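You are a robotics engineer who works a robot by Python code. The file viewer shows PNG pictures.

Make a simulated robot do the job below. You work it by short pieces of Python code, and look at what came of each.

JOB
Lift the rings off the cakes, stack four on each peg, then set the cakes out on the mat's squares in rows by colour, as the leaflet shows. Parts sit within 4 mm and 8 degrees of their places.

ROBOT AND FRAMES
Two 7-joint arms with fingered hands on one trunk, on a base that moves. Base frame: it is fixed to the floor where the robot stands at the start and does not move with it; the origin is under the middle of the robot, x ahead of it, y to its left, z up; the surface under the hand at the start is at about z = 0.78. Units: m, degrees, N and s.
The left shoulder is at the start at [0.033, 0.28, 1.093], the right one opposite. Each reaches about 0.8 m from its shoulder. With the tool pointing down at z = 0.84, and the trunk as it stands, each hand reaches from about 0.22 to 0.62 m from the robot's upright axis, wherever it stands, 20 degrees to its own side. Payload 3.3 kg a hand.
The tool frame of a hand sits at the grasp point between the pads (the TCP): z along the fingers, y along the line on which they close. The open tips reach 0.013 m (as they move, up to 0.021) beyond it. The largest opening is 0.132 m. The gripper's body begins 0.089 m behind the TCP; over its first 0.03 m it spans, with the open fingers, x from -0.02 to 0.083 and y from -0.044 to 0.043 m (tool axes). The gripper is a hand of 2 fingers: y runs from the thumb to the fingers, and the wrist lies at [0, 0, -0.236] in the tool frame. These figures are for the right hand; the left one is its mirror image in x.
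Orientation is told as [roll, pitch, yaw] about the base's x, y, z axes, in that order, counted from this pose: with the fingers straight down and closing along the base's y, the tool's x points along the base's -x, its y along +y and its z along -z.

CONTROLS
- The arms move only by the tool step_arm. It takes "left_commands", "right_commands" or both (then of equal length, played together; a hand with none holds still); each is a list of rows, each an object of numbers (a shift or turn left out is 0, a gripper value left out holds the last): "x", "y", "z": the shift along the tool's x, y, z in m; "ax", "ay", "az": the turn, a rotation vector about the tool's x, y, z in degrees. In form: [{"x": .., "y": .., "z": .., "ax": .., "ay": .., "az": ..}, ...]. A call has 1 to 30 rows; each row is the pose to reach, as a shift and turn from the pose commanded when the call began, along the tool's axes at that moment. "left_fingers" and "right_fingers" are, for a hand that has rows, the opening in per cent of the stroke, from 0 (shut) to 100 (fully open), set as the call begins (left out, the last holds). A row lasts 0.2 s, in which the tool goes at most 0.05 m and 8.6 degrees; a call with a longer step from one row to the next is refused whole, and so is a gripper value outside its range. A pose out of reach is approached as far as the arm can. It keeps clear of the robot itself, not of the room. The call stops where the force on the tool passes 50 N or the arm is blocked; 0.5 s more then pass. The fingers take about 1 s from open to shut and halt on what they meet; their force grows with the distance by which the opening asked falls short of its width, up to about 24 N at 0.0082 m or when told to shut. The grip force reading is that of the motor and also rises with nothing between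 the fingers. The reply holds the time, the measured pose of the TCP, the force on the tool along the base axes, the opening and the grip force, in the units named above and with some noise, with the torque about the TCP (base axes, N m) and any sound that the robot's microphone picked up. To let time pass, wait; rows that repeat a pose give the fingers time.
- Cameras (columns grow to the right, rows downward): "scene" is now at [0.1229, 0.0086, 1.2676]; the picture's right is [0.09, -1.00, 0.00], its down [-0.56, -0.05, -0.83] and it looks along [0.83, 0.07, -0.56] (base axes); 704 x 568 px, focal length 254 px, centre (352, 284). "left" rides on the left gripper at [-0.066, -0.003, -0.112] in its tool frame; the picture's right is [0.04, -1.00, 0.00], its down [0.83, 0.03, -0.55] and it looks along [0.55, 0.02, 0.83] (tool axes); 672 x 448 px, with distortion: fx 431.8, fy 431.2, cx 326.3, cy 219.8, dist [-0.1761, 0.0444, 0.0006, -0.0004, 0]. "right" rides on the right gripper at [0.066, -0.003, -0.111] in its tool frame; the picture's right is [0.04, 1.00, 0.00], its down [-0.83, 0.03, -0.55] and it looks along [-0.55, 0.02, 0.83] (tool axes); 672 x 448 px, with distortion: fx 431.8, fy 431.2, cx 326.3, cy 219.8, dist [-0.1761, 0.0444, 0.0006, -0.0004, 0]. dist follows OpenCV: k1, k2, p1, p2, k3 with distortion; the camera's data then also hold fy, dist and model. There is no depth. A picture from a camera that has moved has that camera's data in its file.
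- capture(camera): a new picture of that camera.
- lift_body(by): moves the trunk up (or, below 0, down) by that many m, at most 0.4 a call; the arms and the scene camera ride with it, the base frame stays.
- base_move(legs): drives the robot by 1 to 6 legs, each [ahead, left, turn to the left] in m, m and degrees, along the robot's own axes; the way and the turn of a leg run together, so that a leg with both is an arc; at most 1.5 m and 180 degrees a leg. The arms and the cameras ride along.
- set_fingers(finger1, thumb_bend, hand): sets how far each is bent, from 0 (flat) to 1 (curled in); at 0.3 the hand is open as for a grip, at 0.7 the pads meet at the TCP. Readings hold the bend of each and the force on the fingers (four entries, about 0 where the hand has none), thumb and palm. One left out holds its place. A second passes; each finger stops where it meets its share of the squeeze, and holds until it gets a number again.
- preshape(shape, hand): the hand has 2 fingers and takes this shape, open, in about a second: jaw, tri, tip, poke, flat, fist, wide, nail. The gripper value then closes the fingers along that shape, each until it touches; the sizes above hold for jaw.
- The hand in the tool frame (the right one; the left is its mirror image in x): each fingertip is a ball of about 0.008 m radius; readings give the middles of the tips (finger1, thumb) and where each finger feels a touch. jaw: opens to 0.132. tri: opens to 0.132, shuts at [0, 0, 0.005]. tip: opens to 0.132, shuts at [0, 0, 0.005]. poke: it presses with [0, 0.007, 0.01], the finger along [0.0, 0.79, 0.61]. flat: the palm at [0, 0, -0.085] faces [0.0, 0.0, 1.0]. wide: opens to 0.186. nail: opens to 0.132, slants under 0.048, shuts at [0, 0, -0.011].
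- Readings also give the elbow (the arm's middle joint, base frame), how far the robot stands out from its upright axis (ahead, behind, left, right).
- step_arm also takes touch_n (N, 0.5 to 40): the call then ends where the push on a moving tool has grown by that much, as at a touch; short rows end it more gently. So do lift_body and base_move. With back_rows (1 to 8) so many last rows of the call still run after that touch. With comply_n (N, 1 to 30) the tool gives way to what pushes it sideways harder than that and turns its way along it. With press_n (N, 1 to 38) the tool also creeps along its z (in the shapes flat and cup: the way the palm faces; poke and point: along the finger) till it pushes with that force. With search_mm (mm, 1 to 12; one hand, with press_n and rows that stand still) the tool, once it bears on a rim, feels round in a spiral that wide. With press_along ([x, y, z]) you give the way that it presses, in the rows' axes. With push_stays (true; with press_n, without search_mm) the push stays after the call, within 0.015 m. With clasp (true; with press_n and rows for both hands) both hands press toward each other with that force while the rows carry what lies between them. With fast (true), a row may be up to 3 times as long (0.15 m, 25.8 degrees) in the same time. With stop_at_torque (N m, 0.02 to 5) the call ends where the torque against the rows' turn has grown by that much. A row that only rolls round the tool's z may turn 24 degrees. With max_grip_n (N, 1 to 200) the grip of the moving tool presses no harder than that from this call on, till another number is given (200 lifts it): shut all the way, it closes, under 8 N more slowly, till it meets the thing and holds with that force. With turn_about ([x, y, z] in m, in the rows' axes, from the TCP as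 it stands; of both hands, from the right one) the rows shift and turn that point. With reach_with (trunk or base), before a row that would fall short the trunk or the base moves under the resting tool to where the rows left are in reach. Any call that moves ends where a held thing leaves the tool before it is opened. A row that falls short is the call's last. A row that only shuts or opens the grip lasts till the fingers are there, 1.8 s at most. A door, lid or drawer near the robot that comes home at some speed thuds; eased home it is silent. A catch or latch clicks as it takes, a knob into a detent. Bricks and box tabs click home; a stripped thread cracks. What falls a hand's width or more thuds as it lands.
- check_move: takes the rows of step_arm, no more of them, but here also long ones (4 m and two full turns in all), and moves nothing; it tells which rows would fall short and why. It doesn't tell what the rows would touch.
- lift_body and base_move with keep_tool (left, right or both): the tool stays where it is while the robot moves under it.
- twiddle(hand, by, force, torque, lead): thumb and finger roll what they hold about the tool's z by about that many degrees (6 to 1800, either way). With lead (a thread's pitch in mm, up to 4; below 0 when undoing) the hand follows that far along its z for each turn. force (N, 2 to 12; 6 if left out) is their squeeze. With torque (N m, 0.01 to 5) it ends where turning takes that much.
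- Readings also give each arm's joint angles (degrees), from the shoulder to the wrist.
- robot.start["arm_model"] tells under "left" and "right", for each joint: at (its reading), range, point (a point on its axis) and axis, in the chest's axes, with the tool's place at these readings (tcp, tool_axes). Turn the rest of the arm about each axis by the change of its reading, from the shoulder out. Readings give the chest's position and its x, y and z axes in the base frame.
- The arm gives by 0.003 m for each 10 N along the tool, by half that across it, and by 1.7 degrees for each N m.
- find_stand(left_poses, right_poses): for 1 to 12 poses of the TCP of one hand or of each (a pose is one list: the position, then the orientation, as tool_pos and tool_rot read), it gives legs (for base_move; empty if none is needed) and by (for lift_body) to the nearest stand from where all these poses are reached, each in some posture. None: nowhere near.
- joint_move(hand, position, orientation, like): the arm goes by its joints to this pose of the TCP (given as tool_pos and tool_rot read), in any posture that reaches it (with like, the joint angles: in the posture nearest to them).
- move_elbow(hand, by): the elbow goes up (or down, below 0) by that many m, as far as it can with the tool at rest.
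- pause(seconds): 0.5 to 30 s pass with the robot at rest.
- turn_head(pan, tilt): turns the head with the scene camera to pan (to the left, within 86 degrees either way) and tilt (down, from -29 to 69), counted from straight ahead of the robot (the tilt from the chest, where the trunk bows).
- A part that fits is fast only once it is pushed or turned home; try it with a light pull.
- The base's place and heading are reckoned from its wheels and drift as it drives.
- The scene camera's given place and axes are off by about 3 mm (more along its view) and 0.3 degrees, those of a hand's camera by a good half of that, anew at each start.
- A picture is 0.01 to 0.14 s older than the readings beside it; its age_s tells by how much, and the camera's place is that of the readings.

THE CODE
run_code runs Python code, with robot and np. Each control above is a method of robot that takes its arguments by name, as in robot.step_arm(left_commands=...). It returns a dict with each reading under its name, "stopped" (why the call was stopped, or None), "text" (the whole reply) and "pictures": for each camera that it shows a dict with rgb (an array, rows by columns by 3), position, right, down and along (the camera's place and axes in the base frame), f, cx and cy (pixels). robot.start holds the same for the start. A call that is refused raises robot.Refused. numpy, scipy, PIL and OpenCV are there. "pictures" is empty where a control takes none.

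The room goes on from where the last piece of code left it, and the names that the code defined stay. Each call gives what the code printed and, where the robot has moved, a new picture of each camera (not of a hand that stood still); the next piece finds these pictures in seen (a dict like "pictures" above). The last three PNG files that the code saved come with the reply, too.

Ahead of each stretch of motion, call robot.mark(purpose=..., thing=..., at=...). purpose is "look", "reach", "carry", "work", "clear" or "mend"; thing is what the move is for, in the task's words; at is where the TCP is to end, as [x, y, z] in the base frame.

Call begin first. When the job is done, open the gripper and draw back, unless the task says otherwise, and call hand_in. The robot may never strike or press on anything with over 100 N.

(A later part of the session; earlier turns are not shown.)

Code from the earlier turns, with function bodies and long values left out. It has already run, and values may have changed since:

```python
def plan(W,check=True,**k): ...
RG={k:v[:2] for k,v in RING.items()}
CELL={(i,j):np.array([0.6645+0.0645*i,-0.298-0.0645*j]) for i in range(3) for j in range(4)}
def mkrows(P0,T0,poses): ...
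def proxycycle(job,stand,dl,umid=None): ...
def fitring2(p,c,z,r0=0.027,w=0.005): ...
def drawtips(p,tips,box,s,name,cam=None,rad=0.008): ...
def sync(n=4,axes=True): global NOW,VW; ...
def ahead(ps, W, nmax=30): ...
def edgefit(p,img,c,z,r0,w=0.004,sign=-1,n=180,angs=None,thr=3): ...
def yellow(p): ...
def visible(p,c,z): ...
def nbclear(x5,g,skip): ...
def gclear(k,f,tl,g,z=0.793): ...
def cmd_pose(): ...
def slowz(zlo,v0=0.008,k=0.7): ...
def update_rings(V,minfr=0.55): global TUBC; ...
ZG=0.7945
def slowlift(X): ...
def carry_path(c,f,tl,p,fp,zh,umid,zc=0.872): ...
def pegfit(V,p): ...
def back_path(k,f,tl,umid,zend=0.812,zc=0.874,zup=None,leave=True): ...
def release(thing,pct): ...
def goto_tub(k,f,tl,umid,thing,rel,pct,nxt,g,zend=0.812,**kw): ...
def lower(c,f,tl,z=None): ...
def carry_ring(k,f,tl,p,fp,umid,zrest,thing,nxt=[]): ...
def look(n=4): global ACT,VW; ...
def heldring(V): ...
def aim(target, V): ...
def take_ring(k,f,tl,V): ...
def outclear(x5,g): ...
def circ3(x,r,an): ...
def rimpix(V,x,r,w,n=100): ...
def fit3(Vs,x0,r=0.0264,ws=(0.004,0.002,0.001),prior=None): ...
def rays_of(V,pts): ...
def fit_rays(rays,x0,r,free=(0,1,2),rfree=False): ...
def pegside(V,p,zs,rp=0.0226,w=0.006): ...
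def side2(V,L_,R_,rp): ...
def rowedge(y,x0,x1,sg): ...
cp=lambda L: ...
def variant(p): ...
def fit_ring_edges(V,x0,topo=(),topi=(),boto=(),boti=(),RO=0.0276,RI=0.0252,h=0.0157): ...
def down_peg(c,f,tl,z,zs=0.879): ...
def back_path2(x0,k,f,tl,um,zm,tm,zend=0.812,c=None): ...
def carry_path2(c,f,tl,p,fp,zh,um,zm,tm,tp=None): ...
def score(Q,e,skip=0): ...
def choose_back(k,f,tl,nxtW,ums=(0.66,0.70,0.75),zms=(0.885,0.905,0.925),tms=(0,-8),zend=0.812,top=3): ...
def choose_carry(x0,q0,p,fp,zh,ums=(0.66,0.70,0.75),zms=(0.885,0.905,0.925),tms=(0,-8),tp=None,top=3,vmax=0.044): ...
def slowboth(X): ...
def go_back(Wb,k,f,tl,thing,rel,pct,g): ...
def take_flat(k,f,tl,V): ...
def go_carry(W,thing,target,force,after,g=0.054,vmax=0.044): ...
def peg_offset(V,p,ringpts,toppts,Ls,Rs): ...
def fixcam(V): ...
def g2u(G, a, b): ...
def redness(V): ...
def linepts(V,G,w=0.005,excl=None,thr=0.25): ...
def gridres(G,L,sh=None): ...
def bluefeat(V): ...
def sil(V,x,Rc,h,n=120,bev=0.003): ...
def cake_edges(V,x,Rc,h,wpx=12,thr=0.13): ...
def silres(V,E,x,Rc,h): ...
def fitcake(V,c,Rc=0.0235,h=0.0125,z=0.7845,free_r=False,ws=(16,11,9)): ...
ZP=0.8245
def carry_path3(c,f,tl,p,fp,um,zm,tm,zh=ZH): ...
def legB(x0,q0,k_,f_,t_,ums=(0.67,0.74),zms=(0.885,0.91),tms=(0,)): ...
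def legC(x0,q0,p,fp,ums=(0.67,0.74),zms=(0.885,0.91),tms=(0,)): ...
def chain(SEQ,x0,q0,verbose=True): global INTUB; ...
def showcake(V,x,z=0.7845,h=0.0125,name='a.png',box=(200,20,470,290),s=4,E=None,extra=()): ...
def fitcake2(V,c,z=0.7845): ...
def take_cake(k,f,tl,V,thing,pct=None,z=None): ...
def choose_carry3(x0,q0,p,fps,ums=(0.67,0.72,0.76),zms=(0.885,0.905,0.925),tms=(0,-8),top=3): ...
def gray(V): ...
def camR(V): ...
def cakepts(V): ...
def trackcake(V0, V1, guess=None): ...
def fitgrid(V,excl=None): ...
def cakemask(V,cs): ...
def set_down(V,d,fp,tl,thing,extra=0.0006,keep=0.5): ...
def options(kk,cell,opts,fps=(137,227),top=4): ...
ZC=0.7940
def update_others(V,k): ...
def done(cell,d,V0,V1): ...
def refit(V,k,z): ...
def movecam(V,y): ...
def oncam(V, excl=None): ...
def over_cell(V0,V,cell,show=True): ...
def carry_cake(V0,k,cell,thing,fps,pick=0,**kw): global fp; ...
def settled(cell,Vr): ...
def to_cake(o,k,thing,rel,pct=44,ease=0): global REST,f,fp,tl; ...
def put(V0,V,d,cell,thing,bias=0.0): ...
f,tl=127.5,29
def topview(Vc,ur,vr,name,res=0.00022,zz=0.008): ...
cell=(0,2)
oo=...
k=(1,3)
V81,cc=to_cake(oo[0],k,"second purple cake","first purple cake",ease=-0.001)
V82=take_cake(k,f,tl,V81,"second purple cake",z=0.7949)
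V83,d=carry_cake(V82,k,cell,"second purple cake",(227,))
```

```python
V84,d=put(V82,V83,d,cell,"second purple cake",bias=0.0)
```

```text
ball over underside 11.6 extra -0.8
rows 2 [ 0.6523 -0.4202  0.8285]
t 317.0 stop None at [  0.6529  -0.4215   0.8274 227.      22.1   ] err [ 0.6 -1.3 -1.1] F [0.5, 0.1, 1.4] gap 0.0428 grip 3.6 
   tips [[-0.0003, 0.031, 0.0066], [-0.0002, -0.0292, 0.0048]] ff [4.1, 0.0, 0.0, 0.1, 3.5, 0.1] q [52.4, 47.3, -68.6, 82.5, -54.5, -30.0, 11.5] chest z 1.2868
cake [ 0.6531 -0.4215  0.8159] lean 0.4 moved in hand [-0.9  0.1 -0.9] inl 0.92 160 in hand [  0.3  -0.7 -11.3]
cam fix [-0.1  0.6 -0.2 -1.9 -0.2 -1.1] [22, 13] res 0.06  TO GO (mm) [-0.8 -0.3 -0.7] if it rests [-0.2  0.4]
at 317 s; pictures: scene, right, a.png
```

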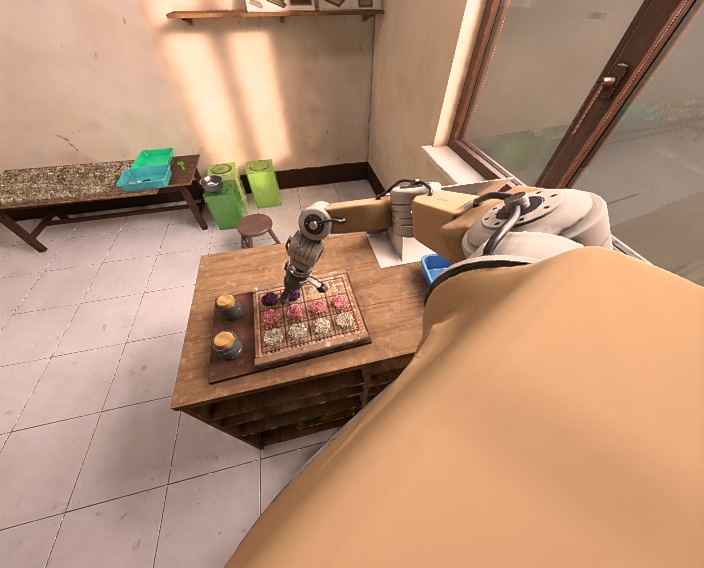

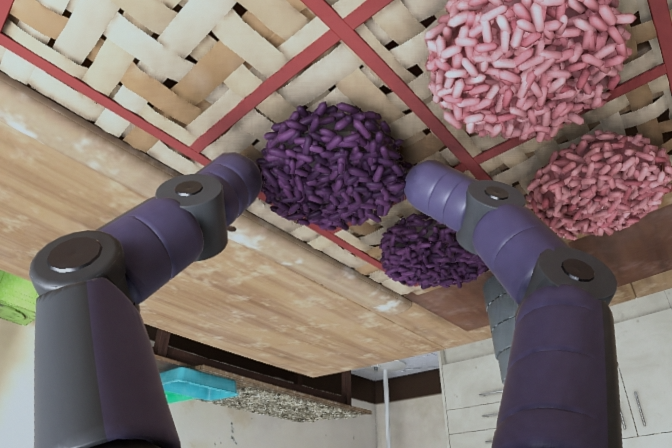

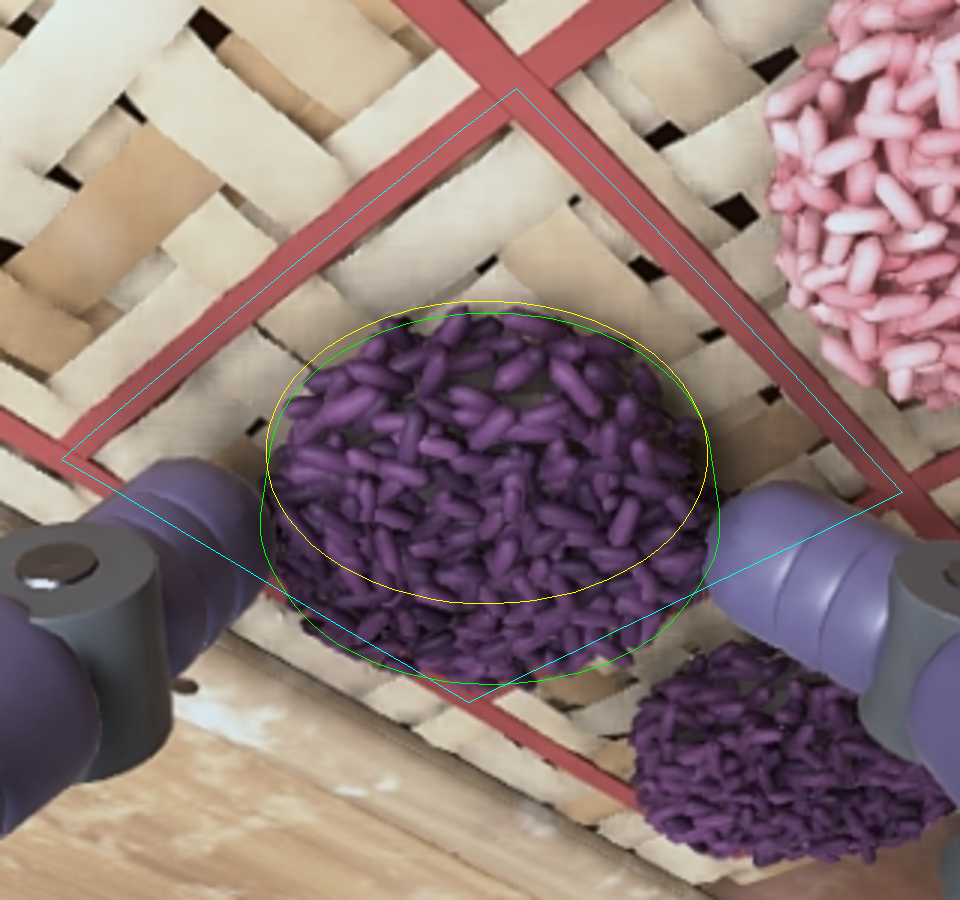

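```python
done(cell,d,V82,V84);LASTCELL=cell
cell=(0,1)
for kk,opts in (((2,2),[(160,8),(170,15),(150,0),(200,-8),(180,0),(145,-10),(190,-5)]),((2,0),[(310,27),(310,22),(130,-22),(130,-27)])):
    print(kk,RG[kk]);oo=options(kk,cell,opts,fps=(133,227),top=4)
```

```text
(2, 2) [0.8099 0.1763]
-1.8 (200, -8, 133, [10.8, 15.2, 49.7]) b 19 (0.72, 0.885, 0) [  33.   92. -123.   68.   -8.   26.   17.] c 2 (0.72, 0.885, 0) [ 70.  38. -87.  47. -70.   3.  95.] sum 911
-2.8 (170, 15, 227, [16.8, 17.4, 47.2]) b 5 (0.76, 0.885, 0) [  21.   91. -138.   80.   36.   -3.   56.] c 9 (0.72, 0.885, 0) [ 45.  50. -53.  79. -66. -29.   5.] sum 1051
-4.1 (190, -5, 133, [18.8, 21.6, 47.4]) b 17 (0.76, 0.885, 0) [  35.   93. -130.   69.    1.   26.   30.] c 1 (0.72, 0.885, 0) [ 69.  38. -86.  49. -71.  -2.  98.] sum 985
-4.9 (160, 8, 227, [12.8, 15.1, 46.8]) b 7 (0.76, 0.885, 0) [  35.   95. -139.   80.   19.    7.   62.] c 3 (0.72, 0.885, 0) [ 58.  46. -69.  69. -70. -21.   9.] sum 1018
(2, 0) [0.7968 0.0477]
17.0 (310, 27, 227, [1.9, 6.0, 49.2]) b 20 (0.72, 0.885, 0) [ 16.  85. -94.  57. -16.  54. -96.] c 20 (0.72, 0.885, 0) [ 47.  62. -75.  94. -38. -27.   8.] sum 895
16.4 (310, 22, 227, [0.7, 5.0, 53.2]) b 20 (0.72, 0.885, 0) [ 22.  89. -99.  67. -14.  43. -94.] c 20 (0.72, 0.885, 0) [ 49.  58. -72.  89. -49. -26.  10.] sum 856
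-1.0 (130, -22, 133, [0.7, 5.0, 53.2]) b 6 (0.72, 0.885, 0) [  42.   89. -120.   67.  -13.   43.   87.] c 8 (0.72, 0.885, 0) [  72.   32. -111.   26.  -61.   41.   90.] sum 858
-2.0 (130, -27, 133, [1.9, 6.0, 49.2]) b 5 (0.72, 0.885, 0) [  34.   85. -118.   58.   -5.   54.   92.] c 8 (0.72, 0.885, 0) [  72.   31. -124.   23.  -49.   57.   99.] sum 945
at 317 s; pictures: none, as the robot has not moved
```

```python
k=(2,0);oo=options(k,cell,[(310,27),(309,27),(311,27),(310,25)],fps=(227,),top=4)
o=oo[0];x0=[*CELL[cell],ZP,227,o[2]];q0=o[6][3]
for f_,t_ in ((200,-8),(205,-12),(180,0),(170,12),(200,5),(190,10),(150,-5)):
    b=legB(x0,q0,(2,2),f_,t_,ums=(0.72,0.67,0.76))
    print(f_,t_,[float(a) for a in gclear((2,2),f_,t_,0.057)],'b',round(b[0]),round(b[5]),[(fp_,round(c_[0]),round(c_[5])) for fp_ in (128,137,227) for c_ in [legC([*RG[(2,2)],ZG,f_,t_],b[3],CELL[(0,0)],fp_,ums=(0.72,0.67,0.76))]])
```

```text
17.0 (311, 27, 227, [2.6, 6.8, 48.5]) b 20 (0.72, 0.885, 0) [ 16.  84. -92.  57. -19.  54. -99.] c 20 (0.72, 0.885, 0) [ 47.  62. -75.  94. -38. -27.   8.] sum 893
17.0 (310, 27, 227, [1.9, 6.0, 49.2]) b 20 (0.72, 0.885, 0) [ 16.  85. -94.  57. -16.  54. -96.] c 20 (0.72, 0.885, 0) [ 47.  62. -75.  94. -38. -27.   8.] sum 895
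16.8 (310, 25, 227, [1.4, 5.6, 50.8]) b 20 (0.72, 0.885, 0) [ 18.  87. -97.  62. -15.  49. -95.] c 20 (0.72, 0.885, 0) [ 48.  60. -73.  92. -42. -27.   9.] sum 878
16.2 (309, 27, 227, [1.2, 5.3, 49.9]) b 20 (0.72, 0.885, 0) [ 16.  85. -95.  58. -13.  54. -94.] c 20 (0.72, 0.885, 0) [ 47.  62. -75.  94. -38. -27.   8.] sum 898
200 -8 [10.8, 15.2, 49.7] b 20 341 [(128, 4, 463), (137, 3, 467), (227, -2, 499)]
205 -12 [7.8, 12.4, 51.0] b 20 325 [(128, 5, 429), (137, 3, 438), (227, -3, 515)]
180 0 [26.5, 27.8, 47.9] b 8 395 [(128, 0, 530), (137, 0, 523), (227, 0, 510)]
170 12 [20.2, 20.7, 47.3] b 5 437 [(128, -6, 620), (137, -3, 600), (227, 10, 494)]
200 5 [3.5, 7.1, 52.5] b 1 432 [(128, -1, 611), (137, -2, 616), (227, 1, 506)]
190 10 [9.6, 12.2, 49.5] b -1 471 [(128, -6, 665), (137, -5, 667), (227, 3, 525)]
150 -5 [10.9, 15.3, 51.7] b 3 461 [(128, 1, 521), (137, 0, 508), (227, -3, 603)]
at 317 s; pictures: none, as the robot has not moved
```

```python
V85,cc=to_cake(oo[0],k,"third purple cake","second purple cake")
```

```text
18 every row is in reach [0.0062 0.0104] ([], 'every row is in reach')
t 319.1 stop None at [  0.6535  -0.4223   0.8427 227.      22.1   ] err [ 1.2 -2.1 -0.7] F [-0.8, 0.1, 0.5] gap 0.058 grip 0.0 
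   tips [[0.0, 0.0371, 0.0054], [-0.0005, -0.0382, 0.0049]] ff [0.0, 0.0, 0.0, 0.0, 0.0, 0.0] q [53.8, 48.0, -67.7, 84.7, -57.7, -30.4, 13.9] chest z 1.2867
SETTLED (0, 2) off (mm) [-0.1  0.6] by size [0.4 1.1 0.7] lean 0.4 inl 0.89
t 322.9 stop None at [  0.7972   0.0494   0.811  310.9543  27.2001] err [ 0.4  1.7 -1.1] F [-0.1, -0.2, 0.1] gap 0.0584 grip 0.0 
   tips [[0.0, 0.0371, 0.0054], [-0.0005, -0.0382, 0.0049]] ff [0.0, 0.1, 0.0, 0.0, 0.1, 0.0] q [14.1, 88.8, -89.3, 61.9, -20.9, 52.8, -100.0] chest z 1.2831
[  0.7972   0.0494   0.811  310.9662  27.1291] (array([0.7951, 0.0497, 0.0231]), 160, np.float64(0.0006562306545632659)) was [0.7968 0.0477]
at 323 s; pictures: scene, right, b.png, a.png
```

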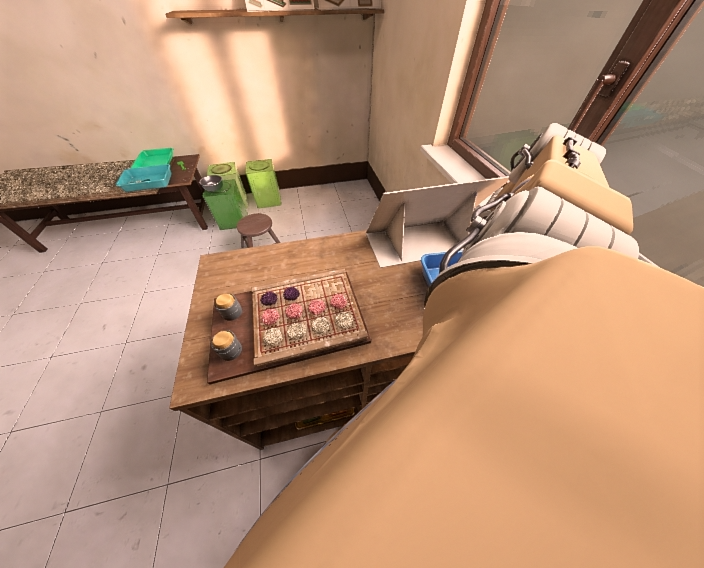

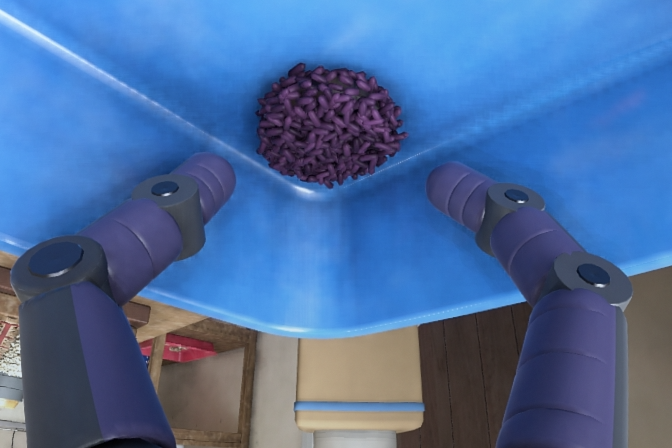

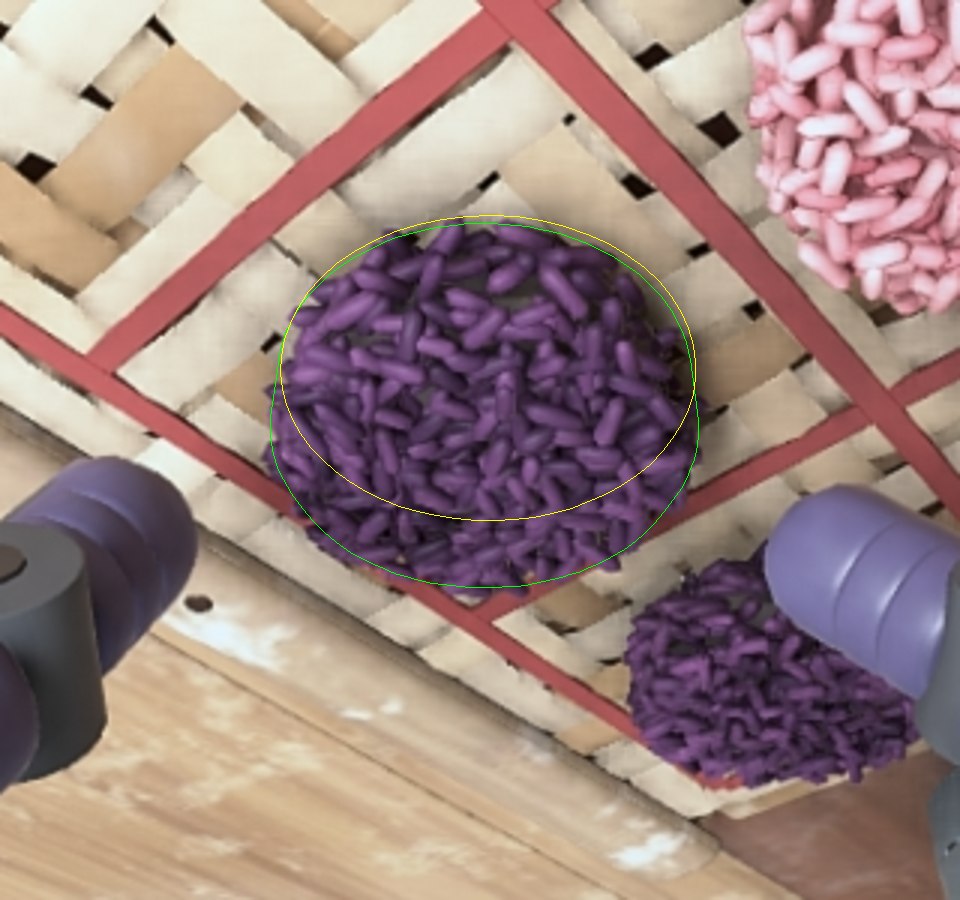

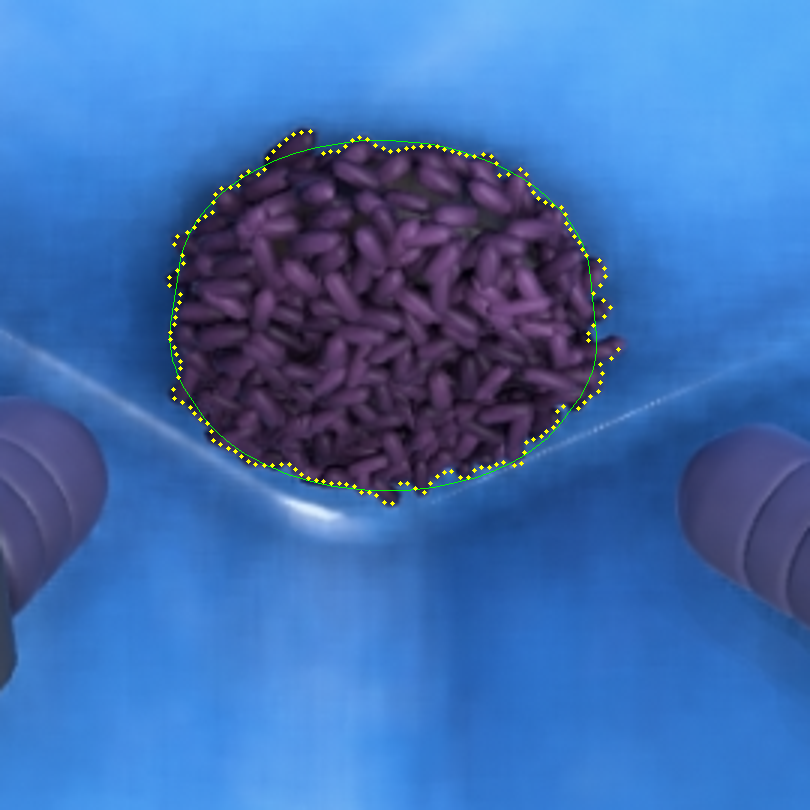

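```python
RG[k]=np.array([0.7957,0.0490])
V86=take_cake(k,f,tl,V85,"third purple cake",z=0.7942)
```

```text
t 323.9 stop None at [  0.7956   0.0494   0.7933 310.9905  26.9003] err [ 0.1  1.2 -1.4] F [-0.5, 0.2, 0.6] gap 0.058 grip 0.0 
   tips [[0.0, 0.0371, 0.0054], [-0.0005, -0.0382, 0.0049]] ff [0.7, 0.0, 0.0, 0.0, 0.0, 0.0] q [13.3, 84.8, -89.4, 56.9, -20.2, 53.7, -100.1] chest z 1.2832
(array([0.7954, 0.0492, 0.0233]), 160, np.float64(0.0006464142196199597)) fwd 0.0 left -0.2 ball over floor 8.8
at 324 s; pictures: scene, right, a.png
```

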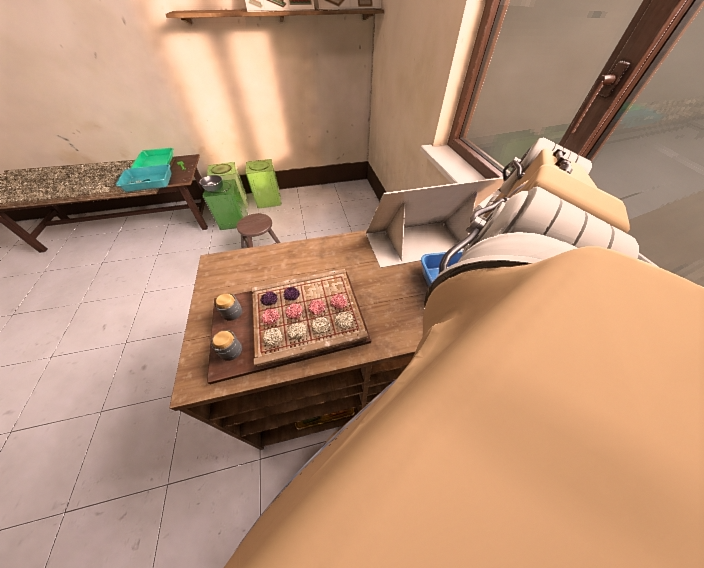

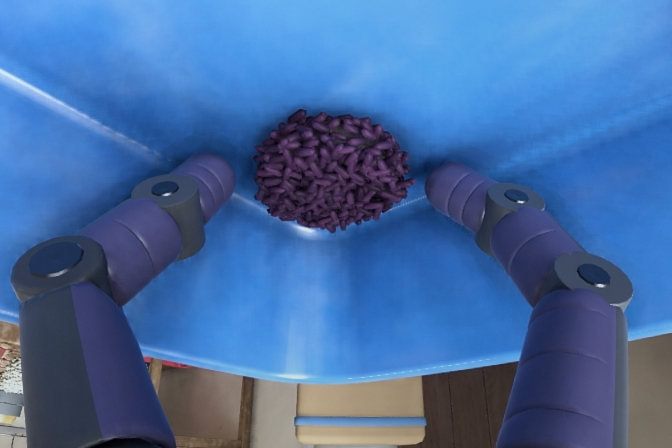

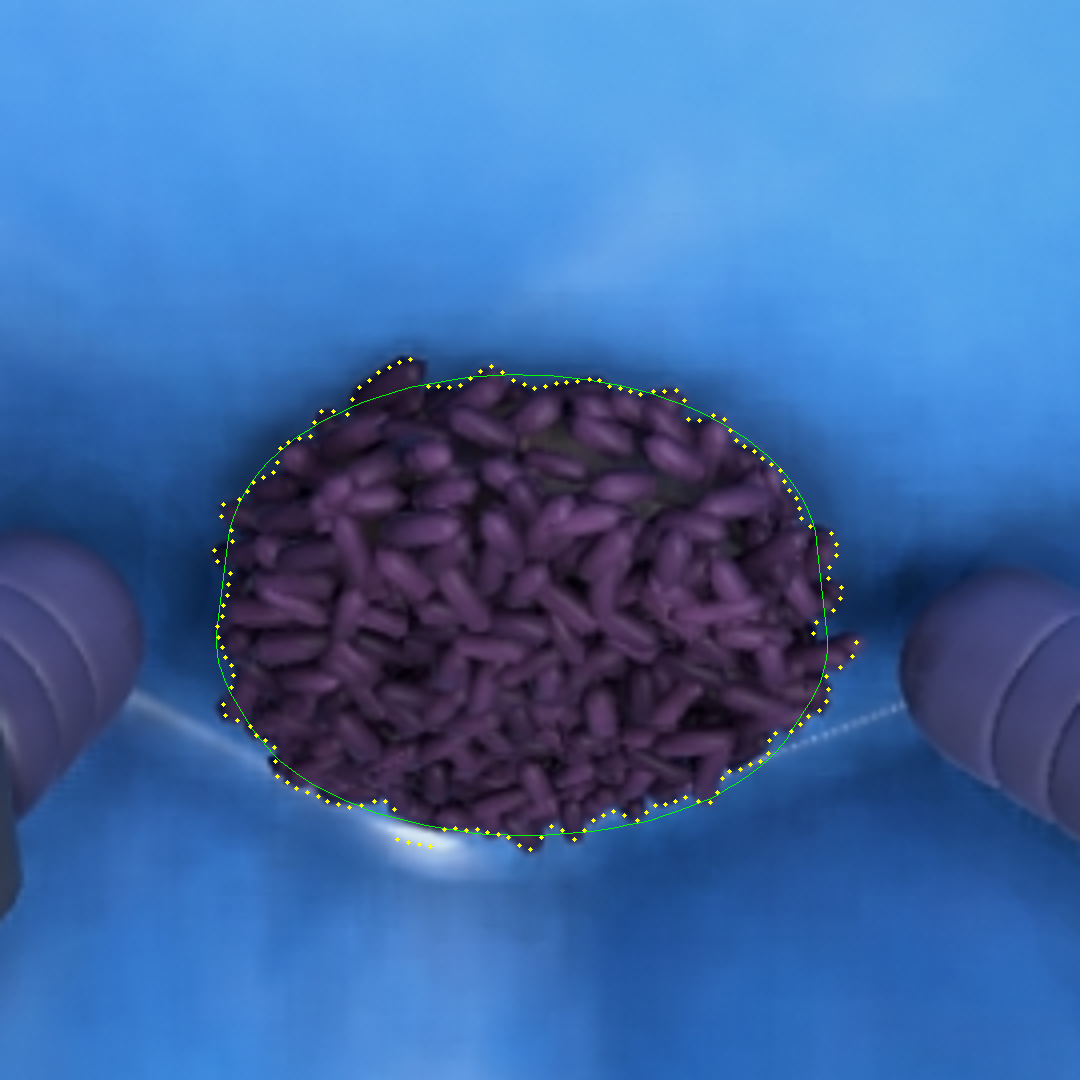

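```python
refit(V86,k,V86['act'][2]-0.0095)
V87,d=carry_cake(V86,k,cell,"third purple cake",(227,))
```

```text
[0.7961 0.0485 0.7838] 0.0235716426548126
  carry 18.3 (227, 0.72, 0.885, 0) [ 47.  61. -73.  94. -40. -28.   8.] m 36 jump 12 rows 18
  carry 17.9 (227, 0.76, 0.885, 0) [ 48.  62. -75.  94. -39. -27.   8.] m 32 jump 12 rows 18
18 every row is in reach [0.0066 0.0108] ([], 'every row is in reach')
t 328.6 stop None at [  0.6528  -0.3562   0.8385 227.1357  26.9006] err [ 2.4 -0.6 -0.5] F [0.3, 0.3, 0.4] gap 0.0432 grip 3.6 
   tips [[0.0002, 0.0296, 0.0052], [-0.0004, -0.0293, 0.0047]] ff [3.9, 0.1, 0.0, 0.0, 3.9, 0.1] q [49.7, 63.4, -75.9, 97.5, -40.3, -27.7, 10.7] chest z 1.2862
cake [ 0.6517 -0.3578  0.8281] lean 0.7 moved in hand [ 0.9 -0.6  0.5] inl 0.79 160 in hand [ 0.1 -1.2 -9. ]
cam fix [-1.1 -0.4 -1.4 -4.1  1.2 -2.3] [29, 16] res 0.06  TO GO (mm) [ -1.3   2.2 -13. ] if it rests [11.  16.7]
at 329 s; pictures: scene, right, a.png
```

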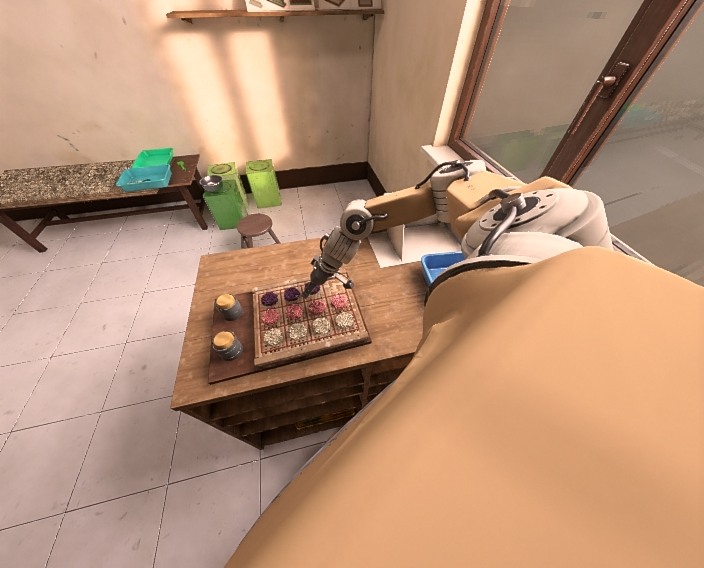

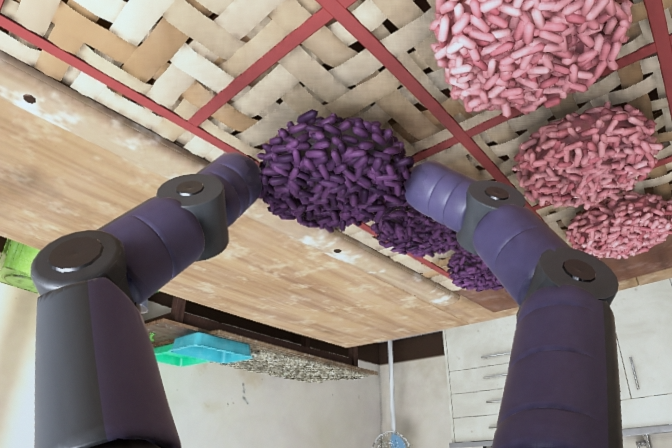

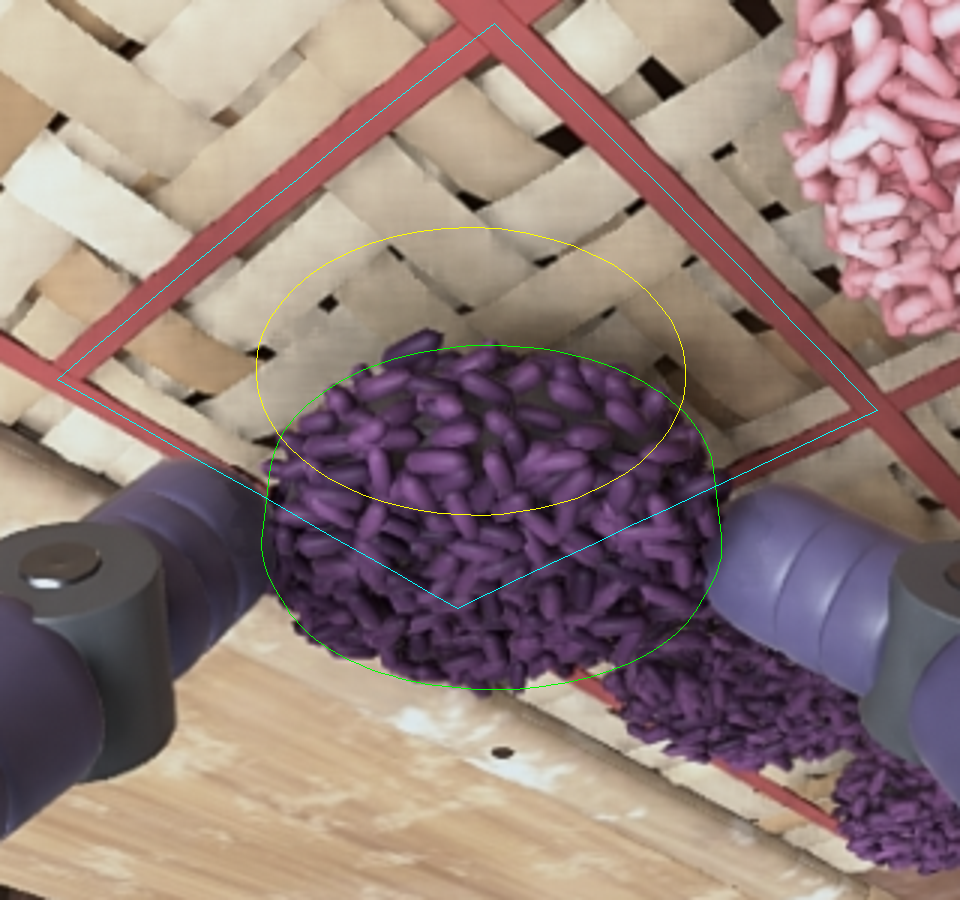

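```python
V88,d=put(V86,V87,d+np.array([-0.0005,0,0]),cell,"third purple cake",bias=0.0003)
```

```text
ball over underside 8.5 extra -1.7
rows 3 [ 0.6495 -0.3534  0.8276]
t 329.4 stop None at [  0.6511  -0.3535   0.827  227.0908  27.0003] err [ 1.6 -0.1 -0.5] F [-0.3, 0.1, -0.3] gap 0.0432 grip 4.0 
   tips [[0.0002, 0.0296, 0.0052], [-0.0004, -0.0293, 0.0047]] ff [3.9, 0.0, 0.1, 0.0, 4.0, 0.1] q [48.5, 62.8, -76.4, 95.5, -38.0, -27.1, 8.8] chest z 1.2862
cake [ 0.65   -0.3554  0.8176] lean 0.7 moved in hand [ 0.8 -0.6  0.4] inl 0.81 160 in hand [-0.1 -1.3 -9.1]
cam fix [-1.  -0.6 -0.3 -4.   0.4 -2.2] [22, 14] res 0.07  TO GO (mm) [ 0.4 -0.3 -2.5] if it rests [2.8 2.5]
at 329 s; pictures: scene, right, a.png
```

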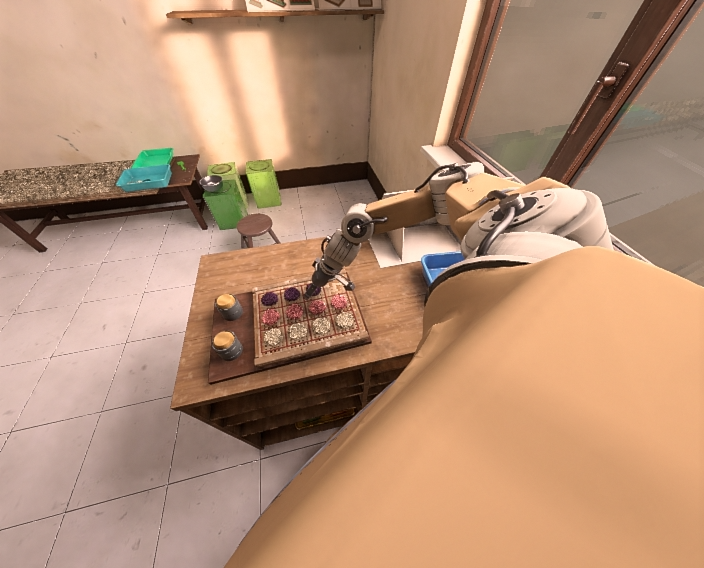

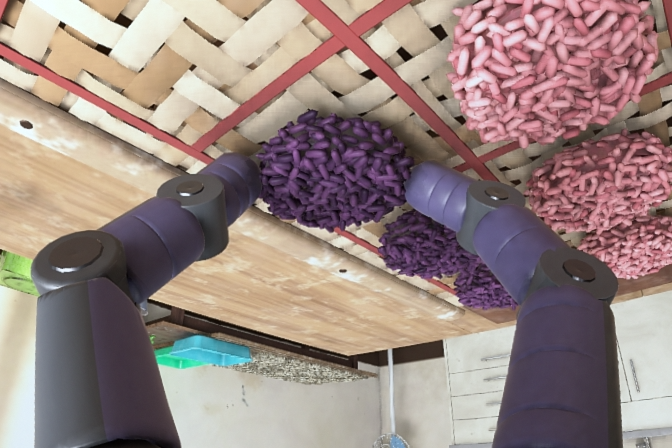

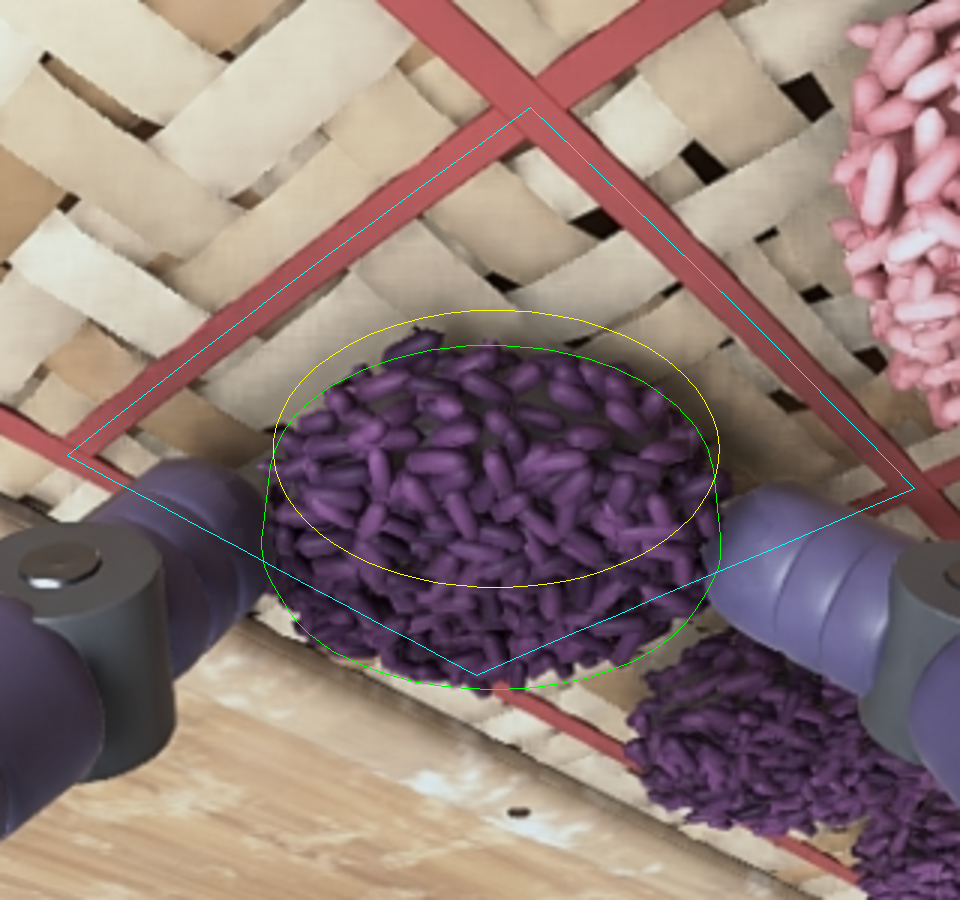

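```python
done(cell,d,V86,V88);LASTCELL=cell
k=(2,2);cell=(0,0)
oo=options(k,cell,[(205,-12),(200,-12),(205,-16),(170,12)],fps=(128,227),top=4)
o=[a for a in oo if a[1]==205 and a[2]==-12 and a[3]==128][0]
X,ps,bad,t=plan(o[5][2],slow=slowboth);print(ahead(ps,[(*RG[k],ZC,205,-12)]+o[6][2]+[(*CELL[cell],ZP,128,-12)]))
V89,cc=to_cake(o,k,"fourth purple cake","third purple cake",ease=-0.0014)
```

```text
2.6 (200, -12, 128, [11.9, 15.6, 1000.0]) b 20 (0.72, 0.885, 0) [  32.   91. -117.   65.  -17.   29.   13.] c 4 (0.72, 0.885, 0) [ 64.  51. -81.  54. -70.   6.  94.] sum 746
2.4 (205, -12, 128, [7.8, 12.4, 1000.0]) b 20 (0.72, 0.885, 0) [  32.   91. -116.   67.  -19.   26.    8.] c 4 (0.72, 0.885, 0) [ 64.  51. -82.  54. -70.   6.  94.] sum 740
-0.0 (205, -16, 128, [8.9, 12.8, 1000.0]) b 20 (0.72, 0.885, 0) [  29.   88. -109.   62.  -28.   28.    4.] c 1 (0.72, 0.885, 0) [ 65.  50. -85.  49. -68.  13.  91.] sum 723
-3.7 (170, 12, 227, [20.2, 20.7, 1000.0]) b 2 (0.76, 0.885, 0) [  32.   93. -144.   80.   29.    2.   54.] c 10 (0.72, 0.885, 0) [ 40.  58. -50.  82. -68. -24.   2.] sum 923
([], 'every row is in reach')
19 every row is in reach [0.0114 0.0161] ([], 'every row is in reach')
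t 330.7 stop None at [  0.6507  -0.3541   0.8411 227.0454  27.0001] err [ 1.2 -0.6 -1.2] F [0.0, 0.7, -0.2] gap 0.0584 grip 0.0 
   tips [[0.0002, 0.0373, 0.0044], [0.0002, -0.0377, 0.0047]] ff [0.1, 0.0, 0.0, 0.1, 0.1, 0.1] q [49.9, 64.0, -75.3, 97.8, -41.0, -27.3, 10.7] chest z 1.2862
SETTLED (0, 1) off (mm) [-0.2  1.3] by size [-0.5  0.9 -0.5] lean 0.8 inl 0.75
t 334.6 stop None at [  0.8099   0.1769   0.8094 205.2581 -12.1001] err [-0.   0.6 -2.6] F [-0.4, 0.9, 0.5] gap 0.0583 grip 0.1 
   tips [[0.0002, 0.0373, 0.0044], [0.0002, -0.0377, 0.0047]] ff [0.1, 0.0, 0.0, 0.0, 0.0, 0.0] q [32.9, 94.8, -114.3, 69.6, -22.0, 25.9, 4.8] chest z 1.2859
[  0.8099   0.1769   0.8094 205.2481 -12.0537] (array([0.8105, 0.1777, 0.0239]), 160, np.float64(0.0007382470216158175)) was [0.8099 0.1763]
at 335 s; pictures: scene, right, b.png, a.png
```

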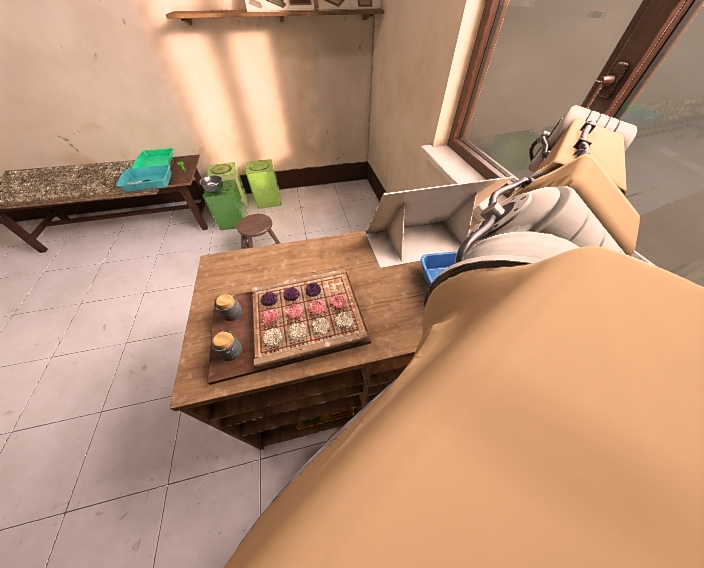

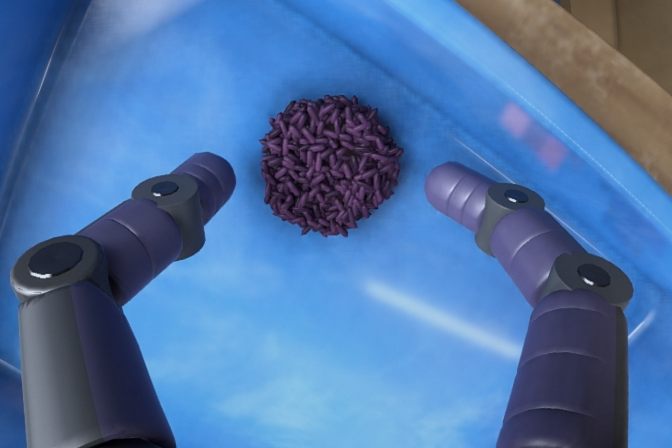

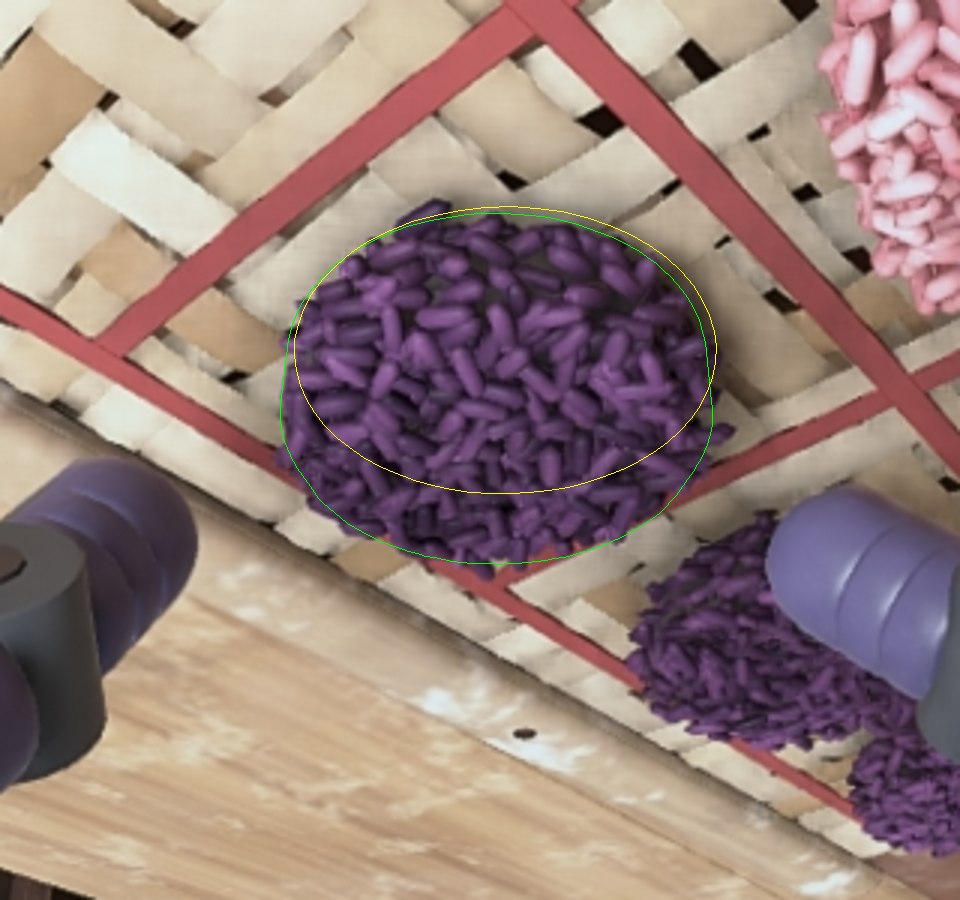

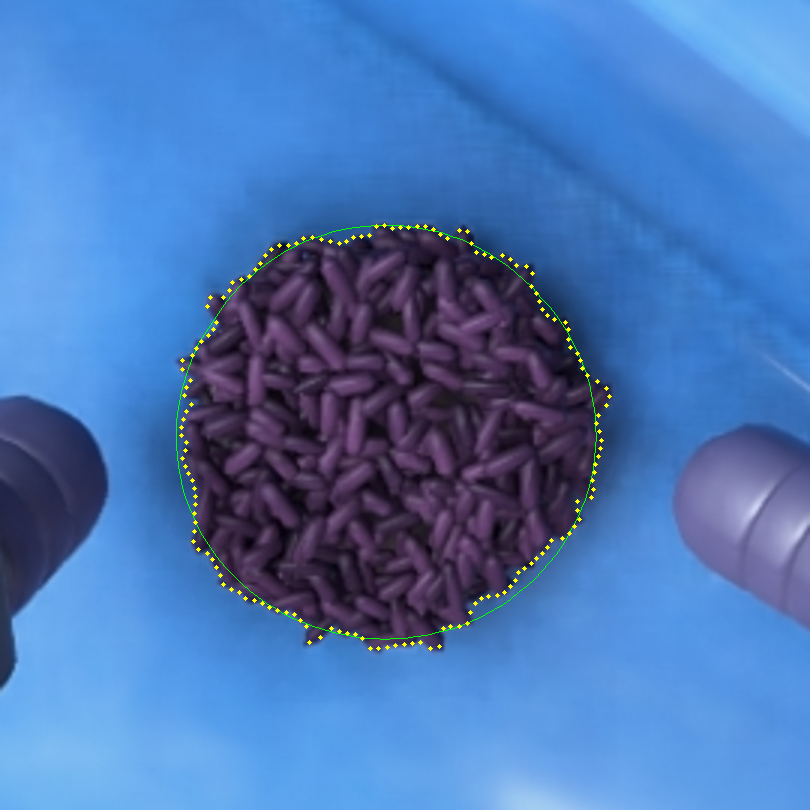

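```python
RG[k]=cc
V90=take_cake(k,f,tl,V89,"fourth purple cake",z=0.7943)
```

```text
t 335.5 stop None at [  0.8114   0.1782   0.7946 205.2584 -12.0001] err [ 0.9  0.8 -1. ] F [0.8, 0.1, -0.1] gap 0.0583 grip 0.1 
   tips [[0.0002, 0.0373, 0.0044], [0.0002, -0.0377, 0.0047]] ff [0.0, 0.1, 0.0, 0.0, 0.0, 0.0] q [31.2, 91.3, -116.9, 66.6, -17.1, 26.8, 8.1] chest z 1.2859
(array([0.8115, 0.1775, 0.0238]), 159, np.float64(0.0007423187897702936)) fwd 0.2 left 0.7 ball over floor 10.1
at 336 s; pictures: scene, right, a.png
```

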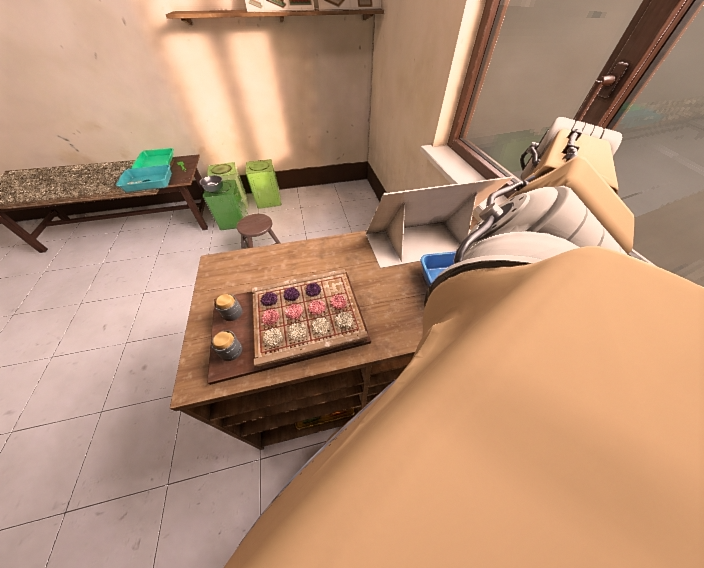

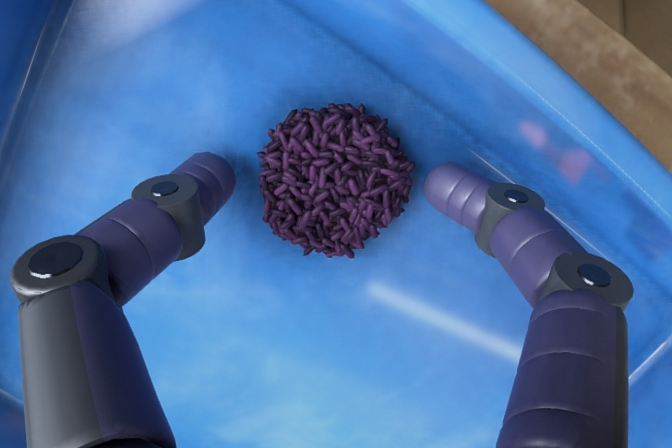

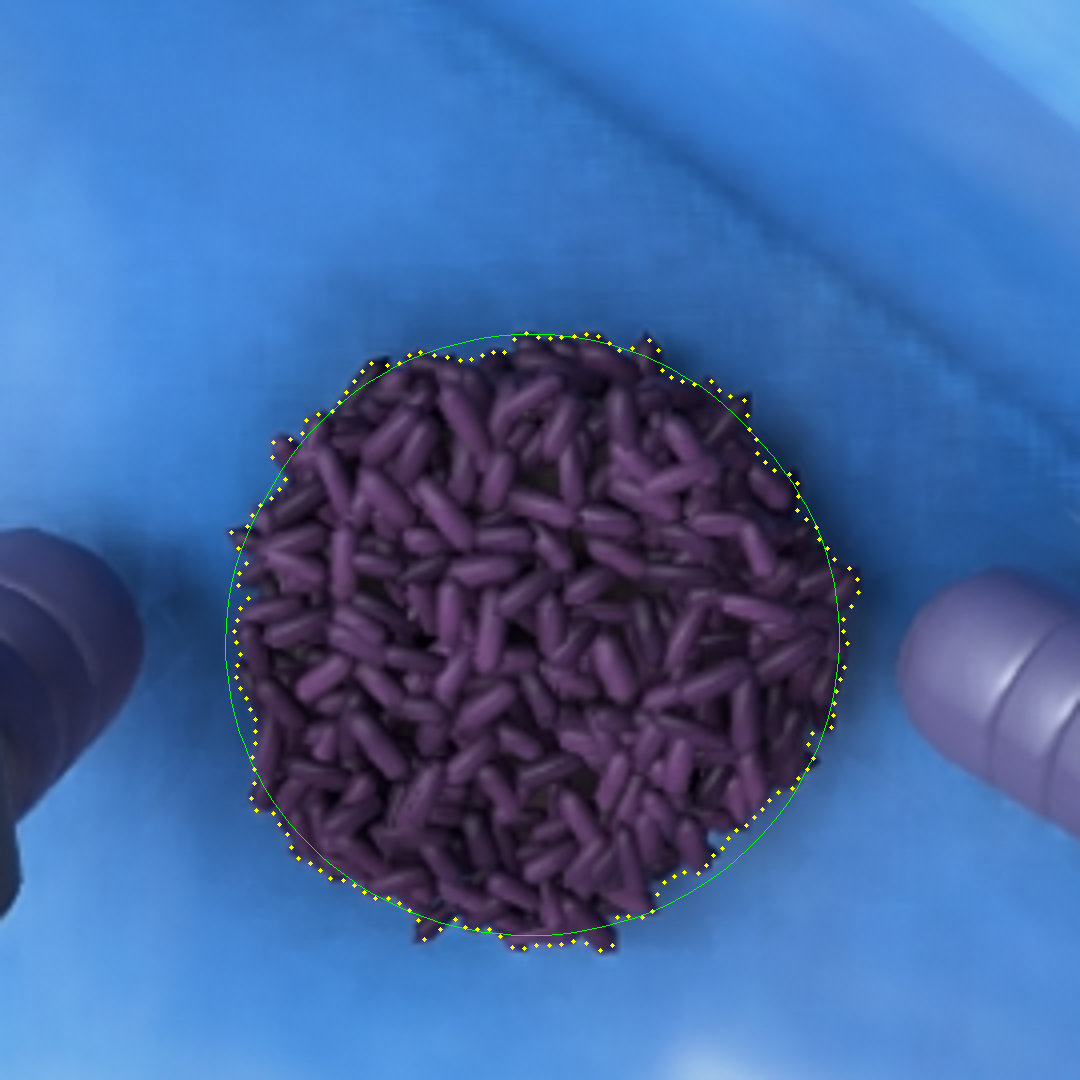

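```python
V91,d=carry_cake(V90,k,cell,"fourth purple cake",(130,),ums=(0.72,0.76),tms=(0,-6))
```

```text
carry 3.0 (130, 0.76, 0.885, 0) [ 65.  50. -83.  53. -70.   7.  92.] m 5 jump 11 rows 18
  carry 2.7 (130, 0.76, 0.885, 6) [ 65.  50. -83.  53. -70.   7.  92.] m 6 jump 12 rows 18
18 every row is in reach [0.0097 0.0144] ([], 'every row is in reach')
t 338.1 stop stopped in row 8 (right hand): the held thing left the tool; the commanded pose is now the measured one at [  0.8061   0.1583   0.859  204.6203 -11.7   ] err [157.4 446.5  20. ] F [0.6, -0.4, -0.6] gap 0.024 grip 0.1 
   tips [[0.0002, 0.0197, 0.0043], [-0.0001, -0.0209, 0.0049]] ff [0.1, 0.0, 0.0, 0.0, 0.0, 0.1] q [37.8, 104.6, -104.4, 80.5, -37.3, 20.3, -0.7] chest z 1.2877
   NOTE ['stopped in row 8 (right hand): the held thing left the tool; the commanded pose is now the measured one']
Traceback (most recent call last):
  File "code196", line 1, in <module>
    V91,d=carry_cake(V90,k,cell,"fourth purple cake",(130,),ums=(0.72,0.76),tms=(0,-6))
          ~~~~~~~~~~^^^^^^^^^^^^^^^^^^^^^^^^^^^^^^^^^^^^^^^^^^^^^^^^^^^^^^^^^^^^^^^^^^^
  File "code156", line 4, in carry_cake
    r=go_carry(oc[pick][2],thing,[*CELL[cell],ZP,fp,tl],4,[(*CELL[cell],ZP,fp,tl)],g=0.05);assert r['stopped'] is None
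                                                                                                  ^^^^^^^^^^^^^^^^^^^^
AssertionError
at 338 s; pictures: scene, right
```

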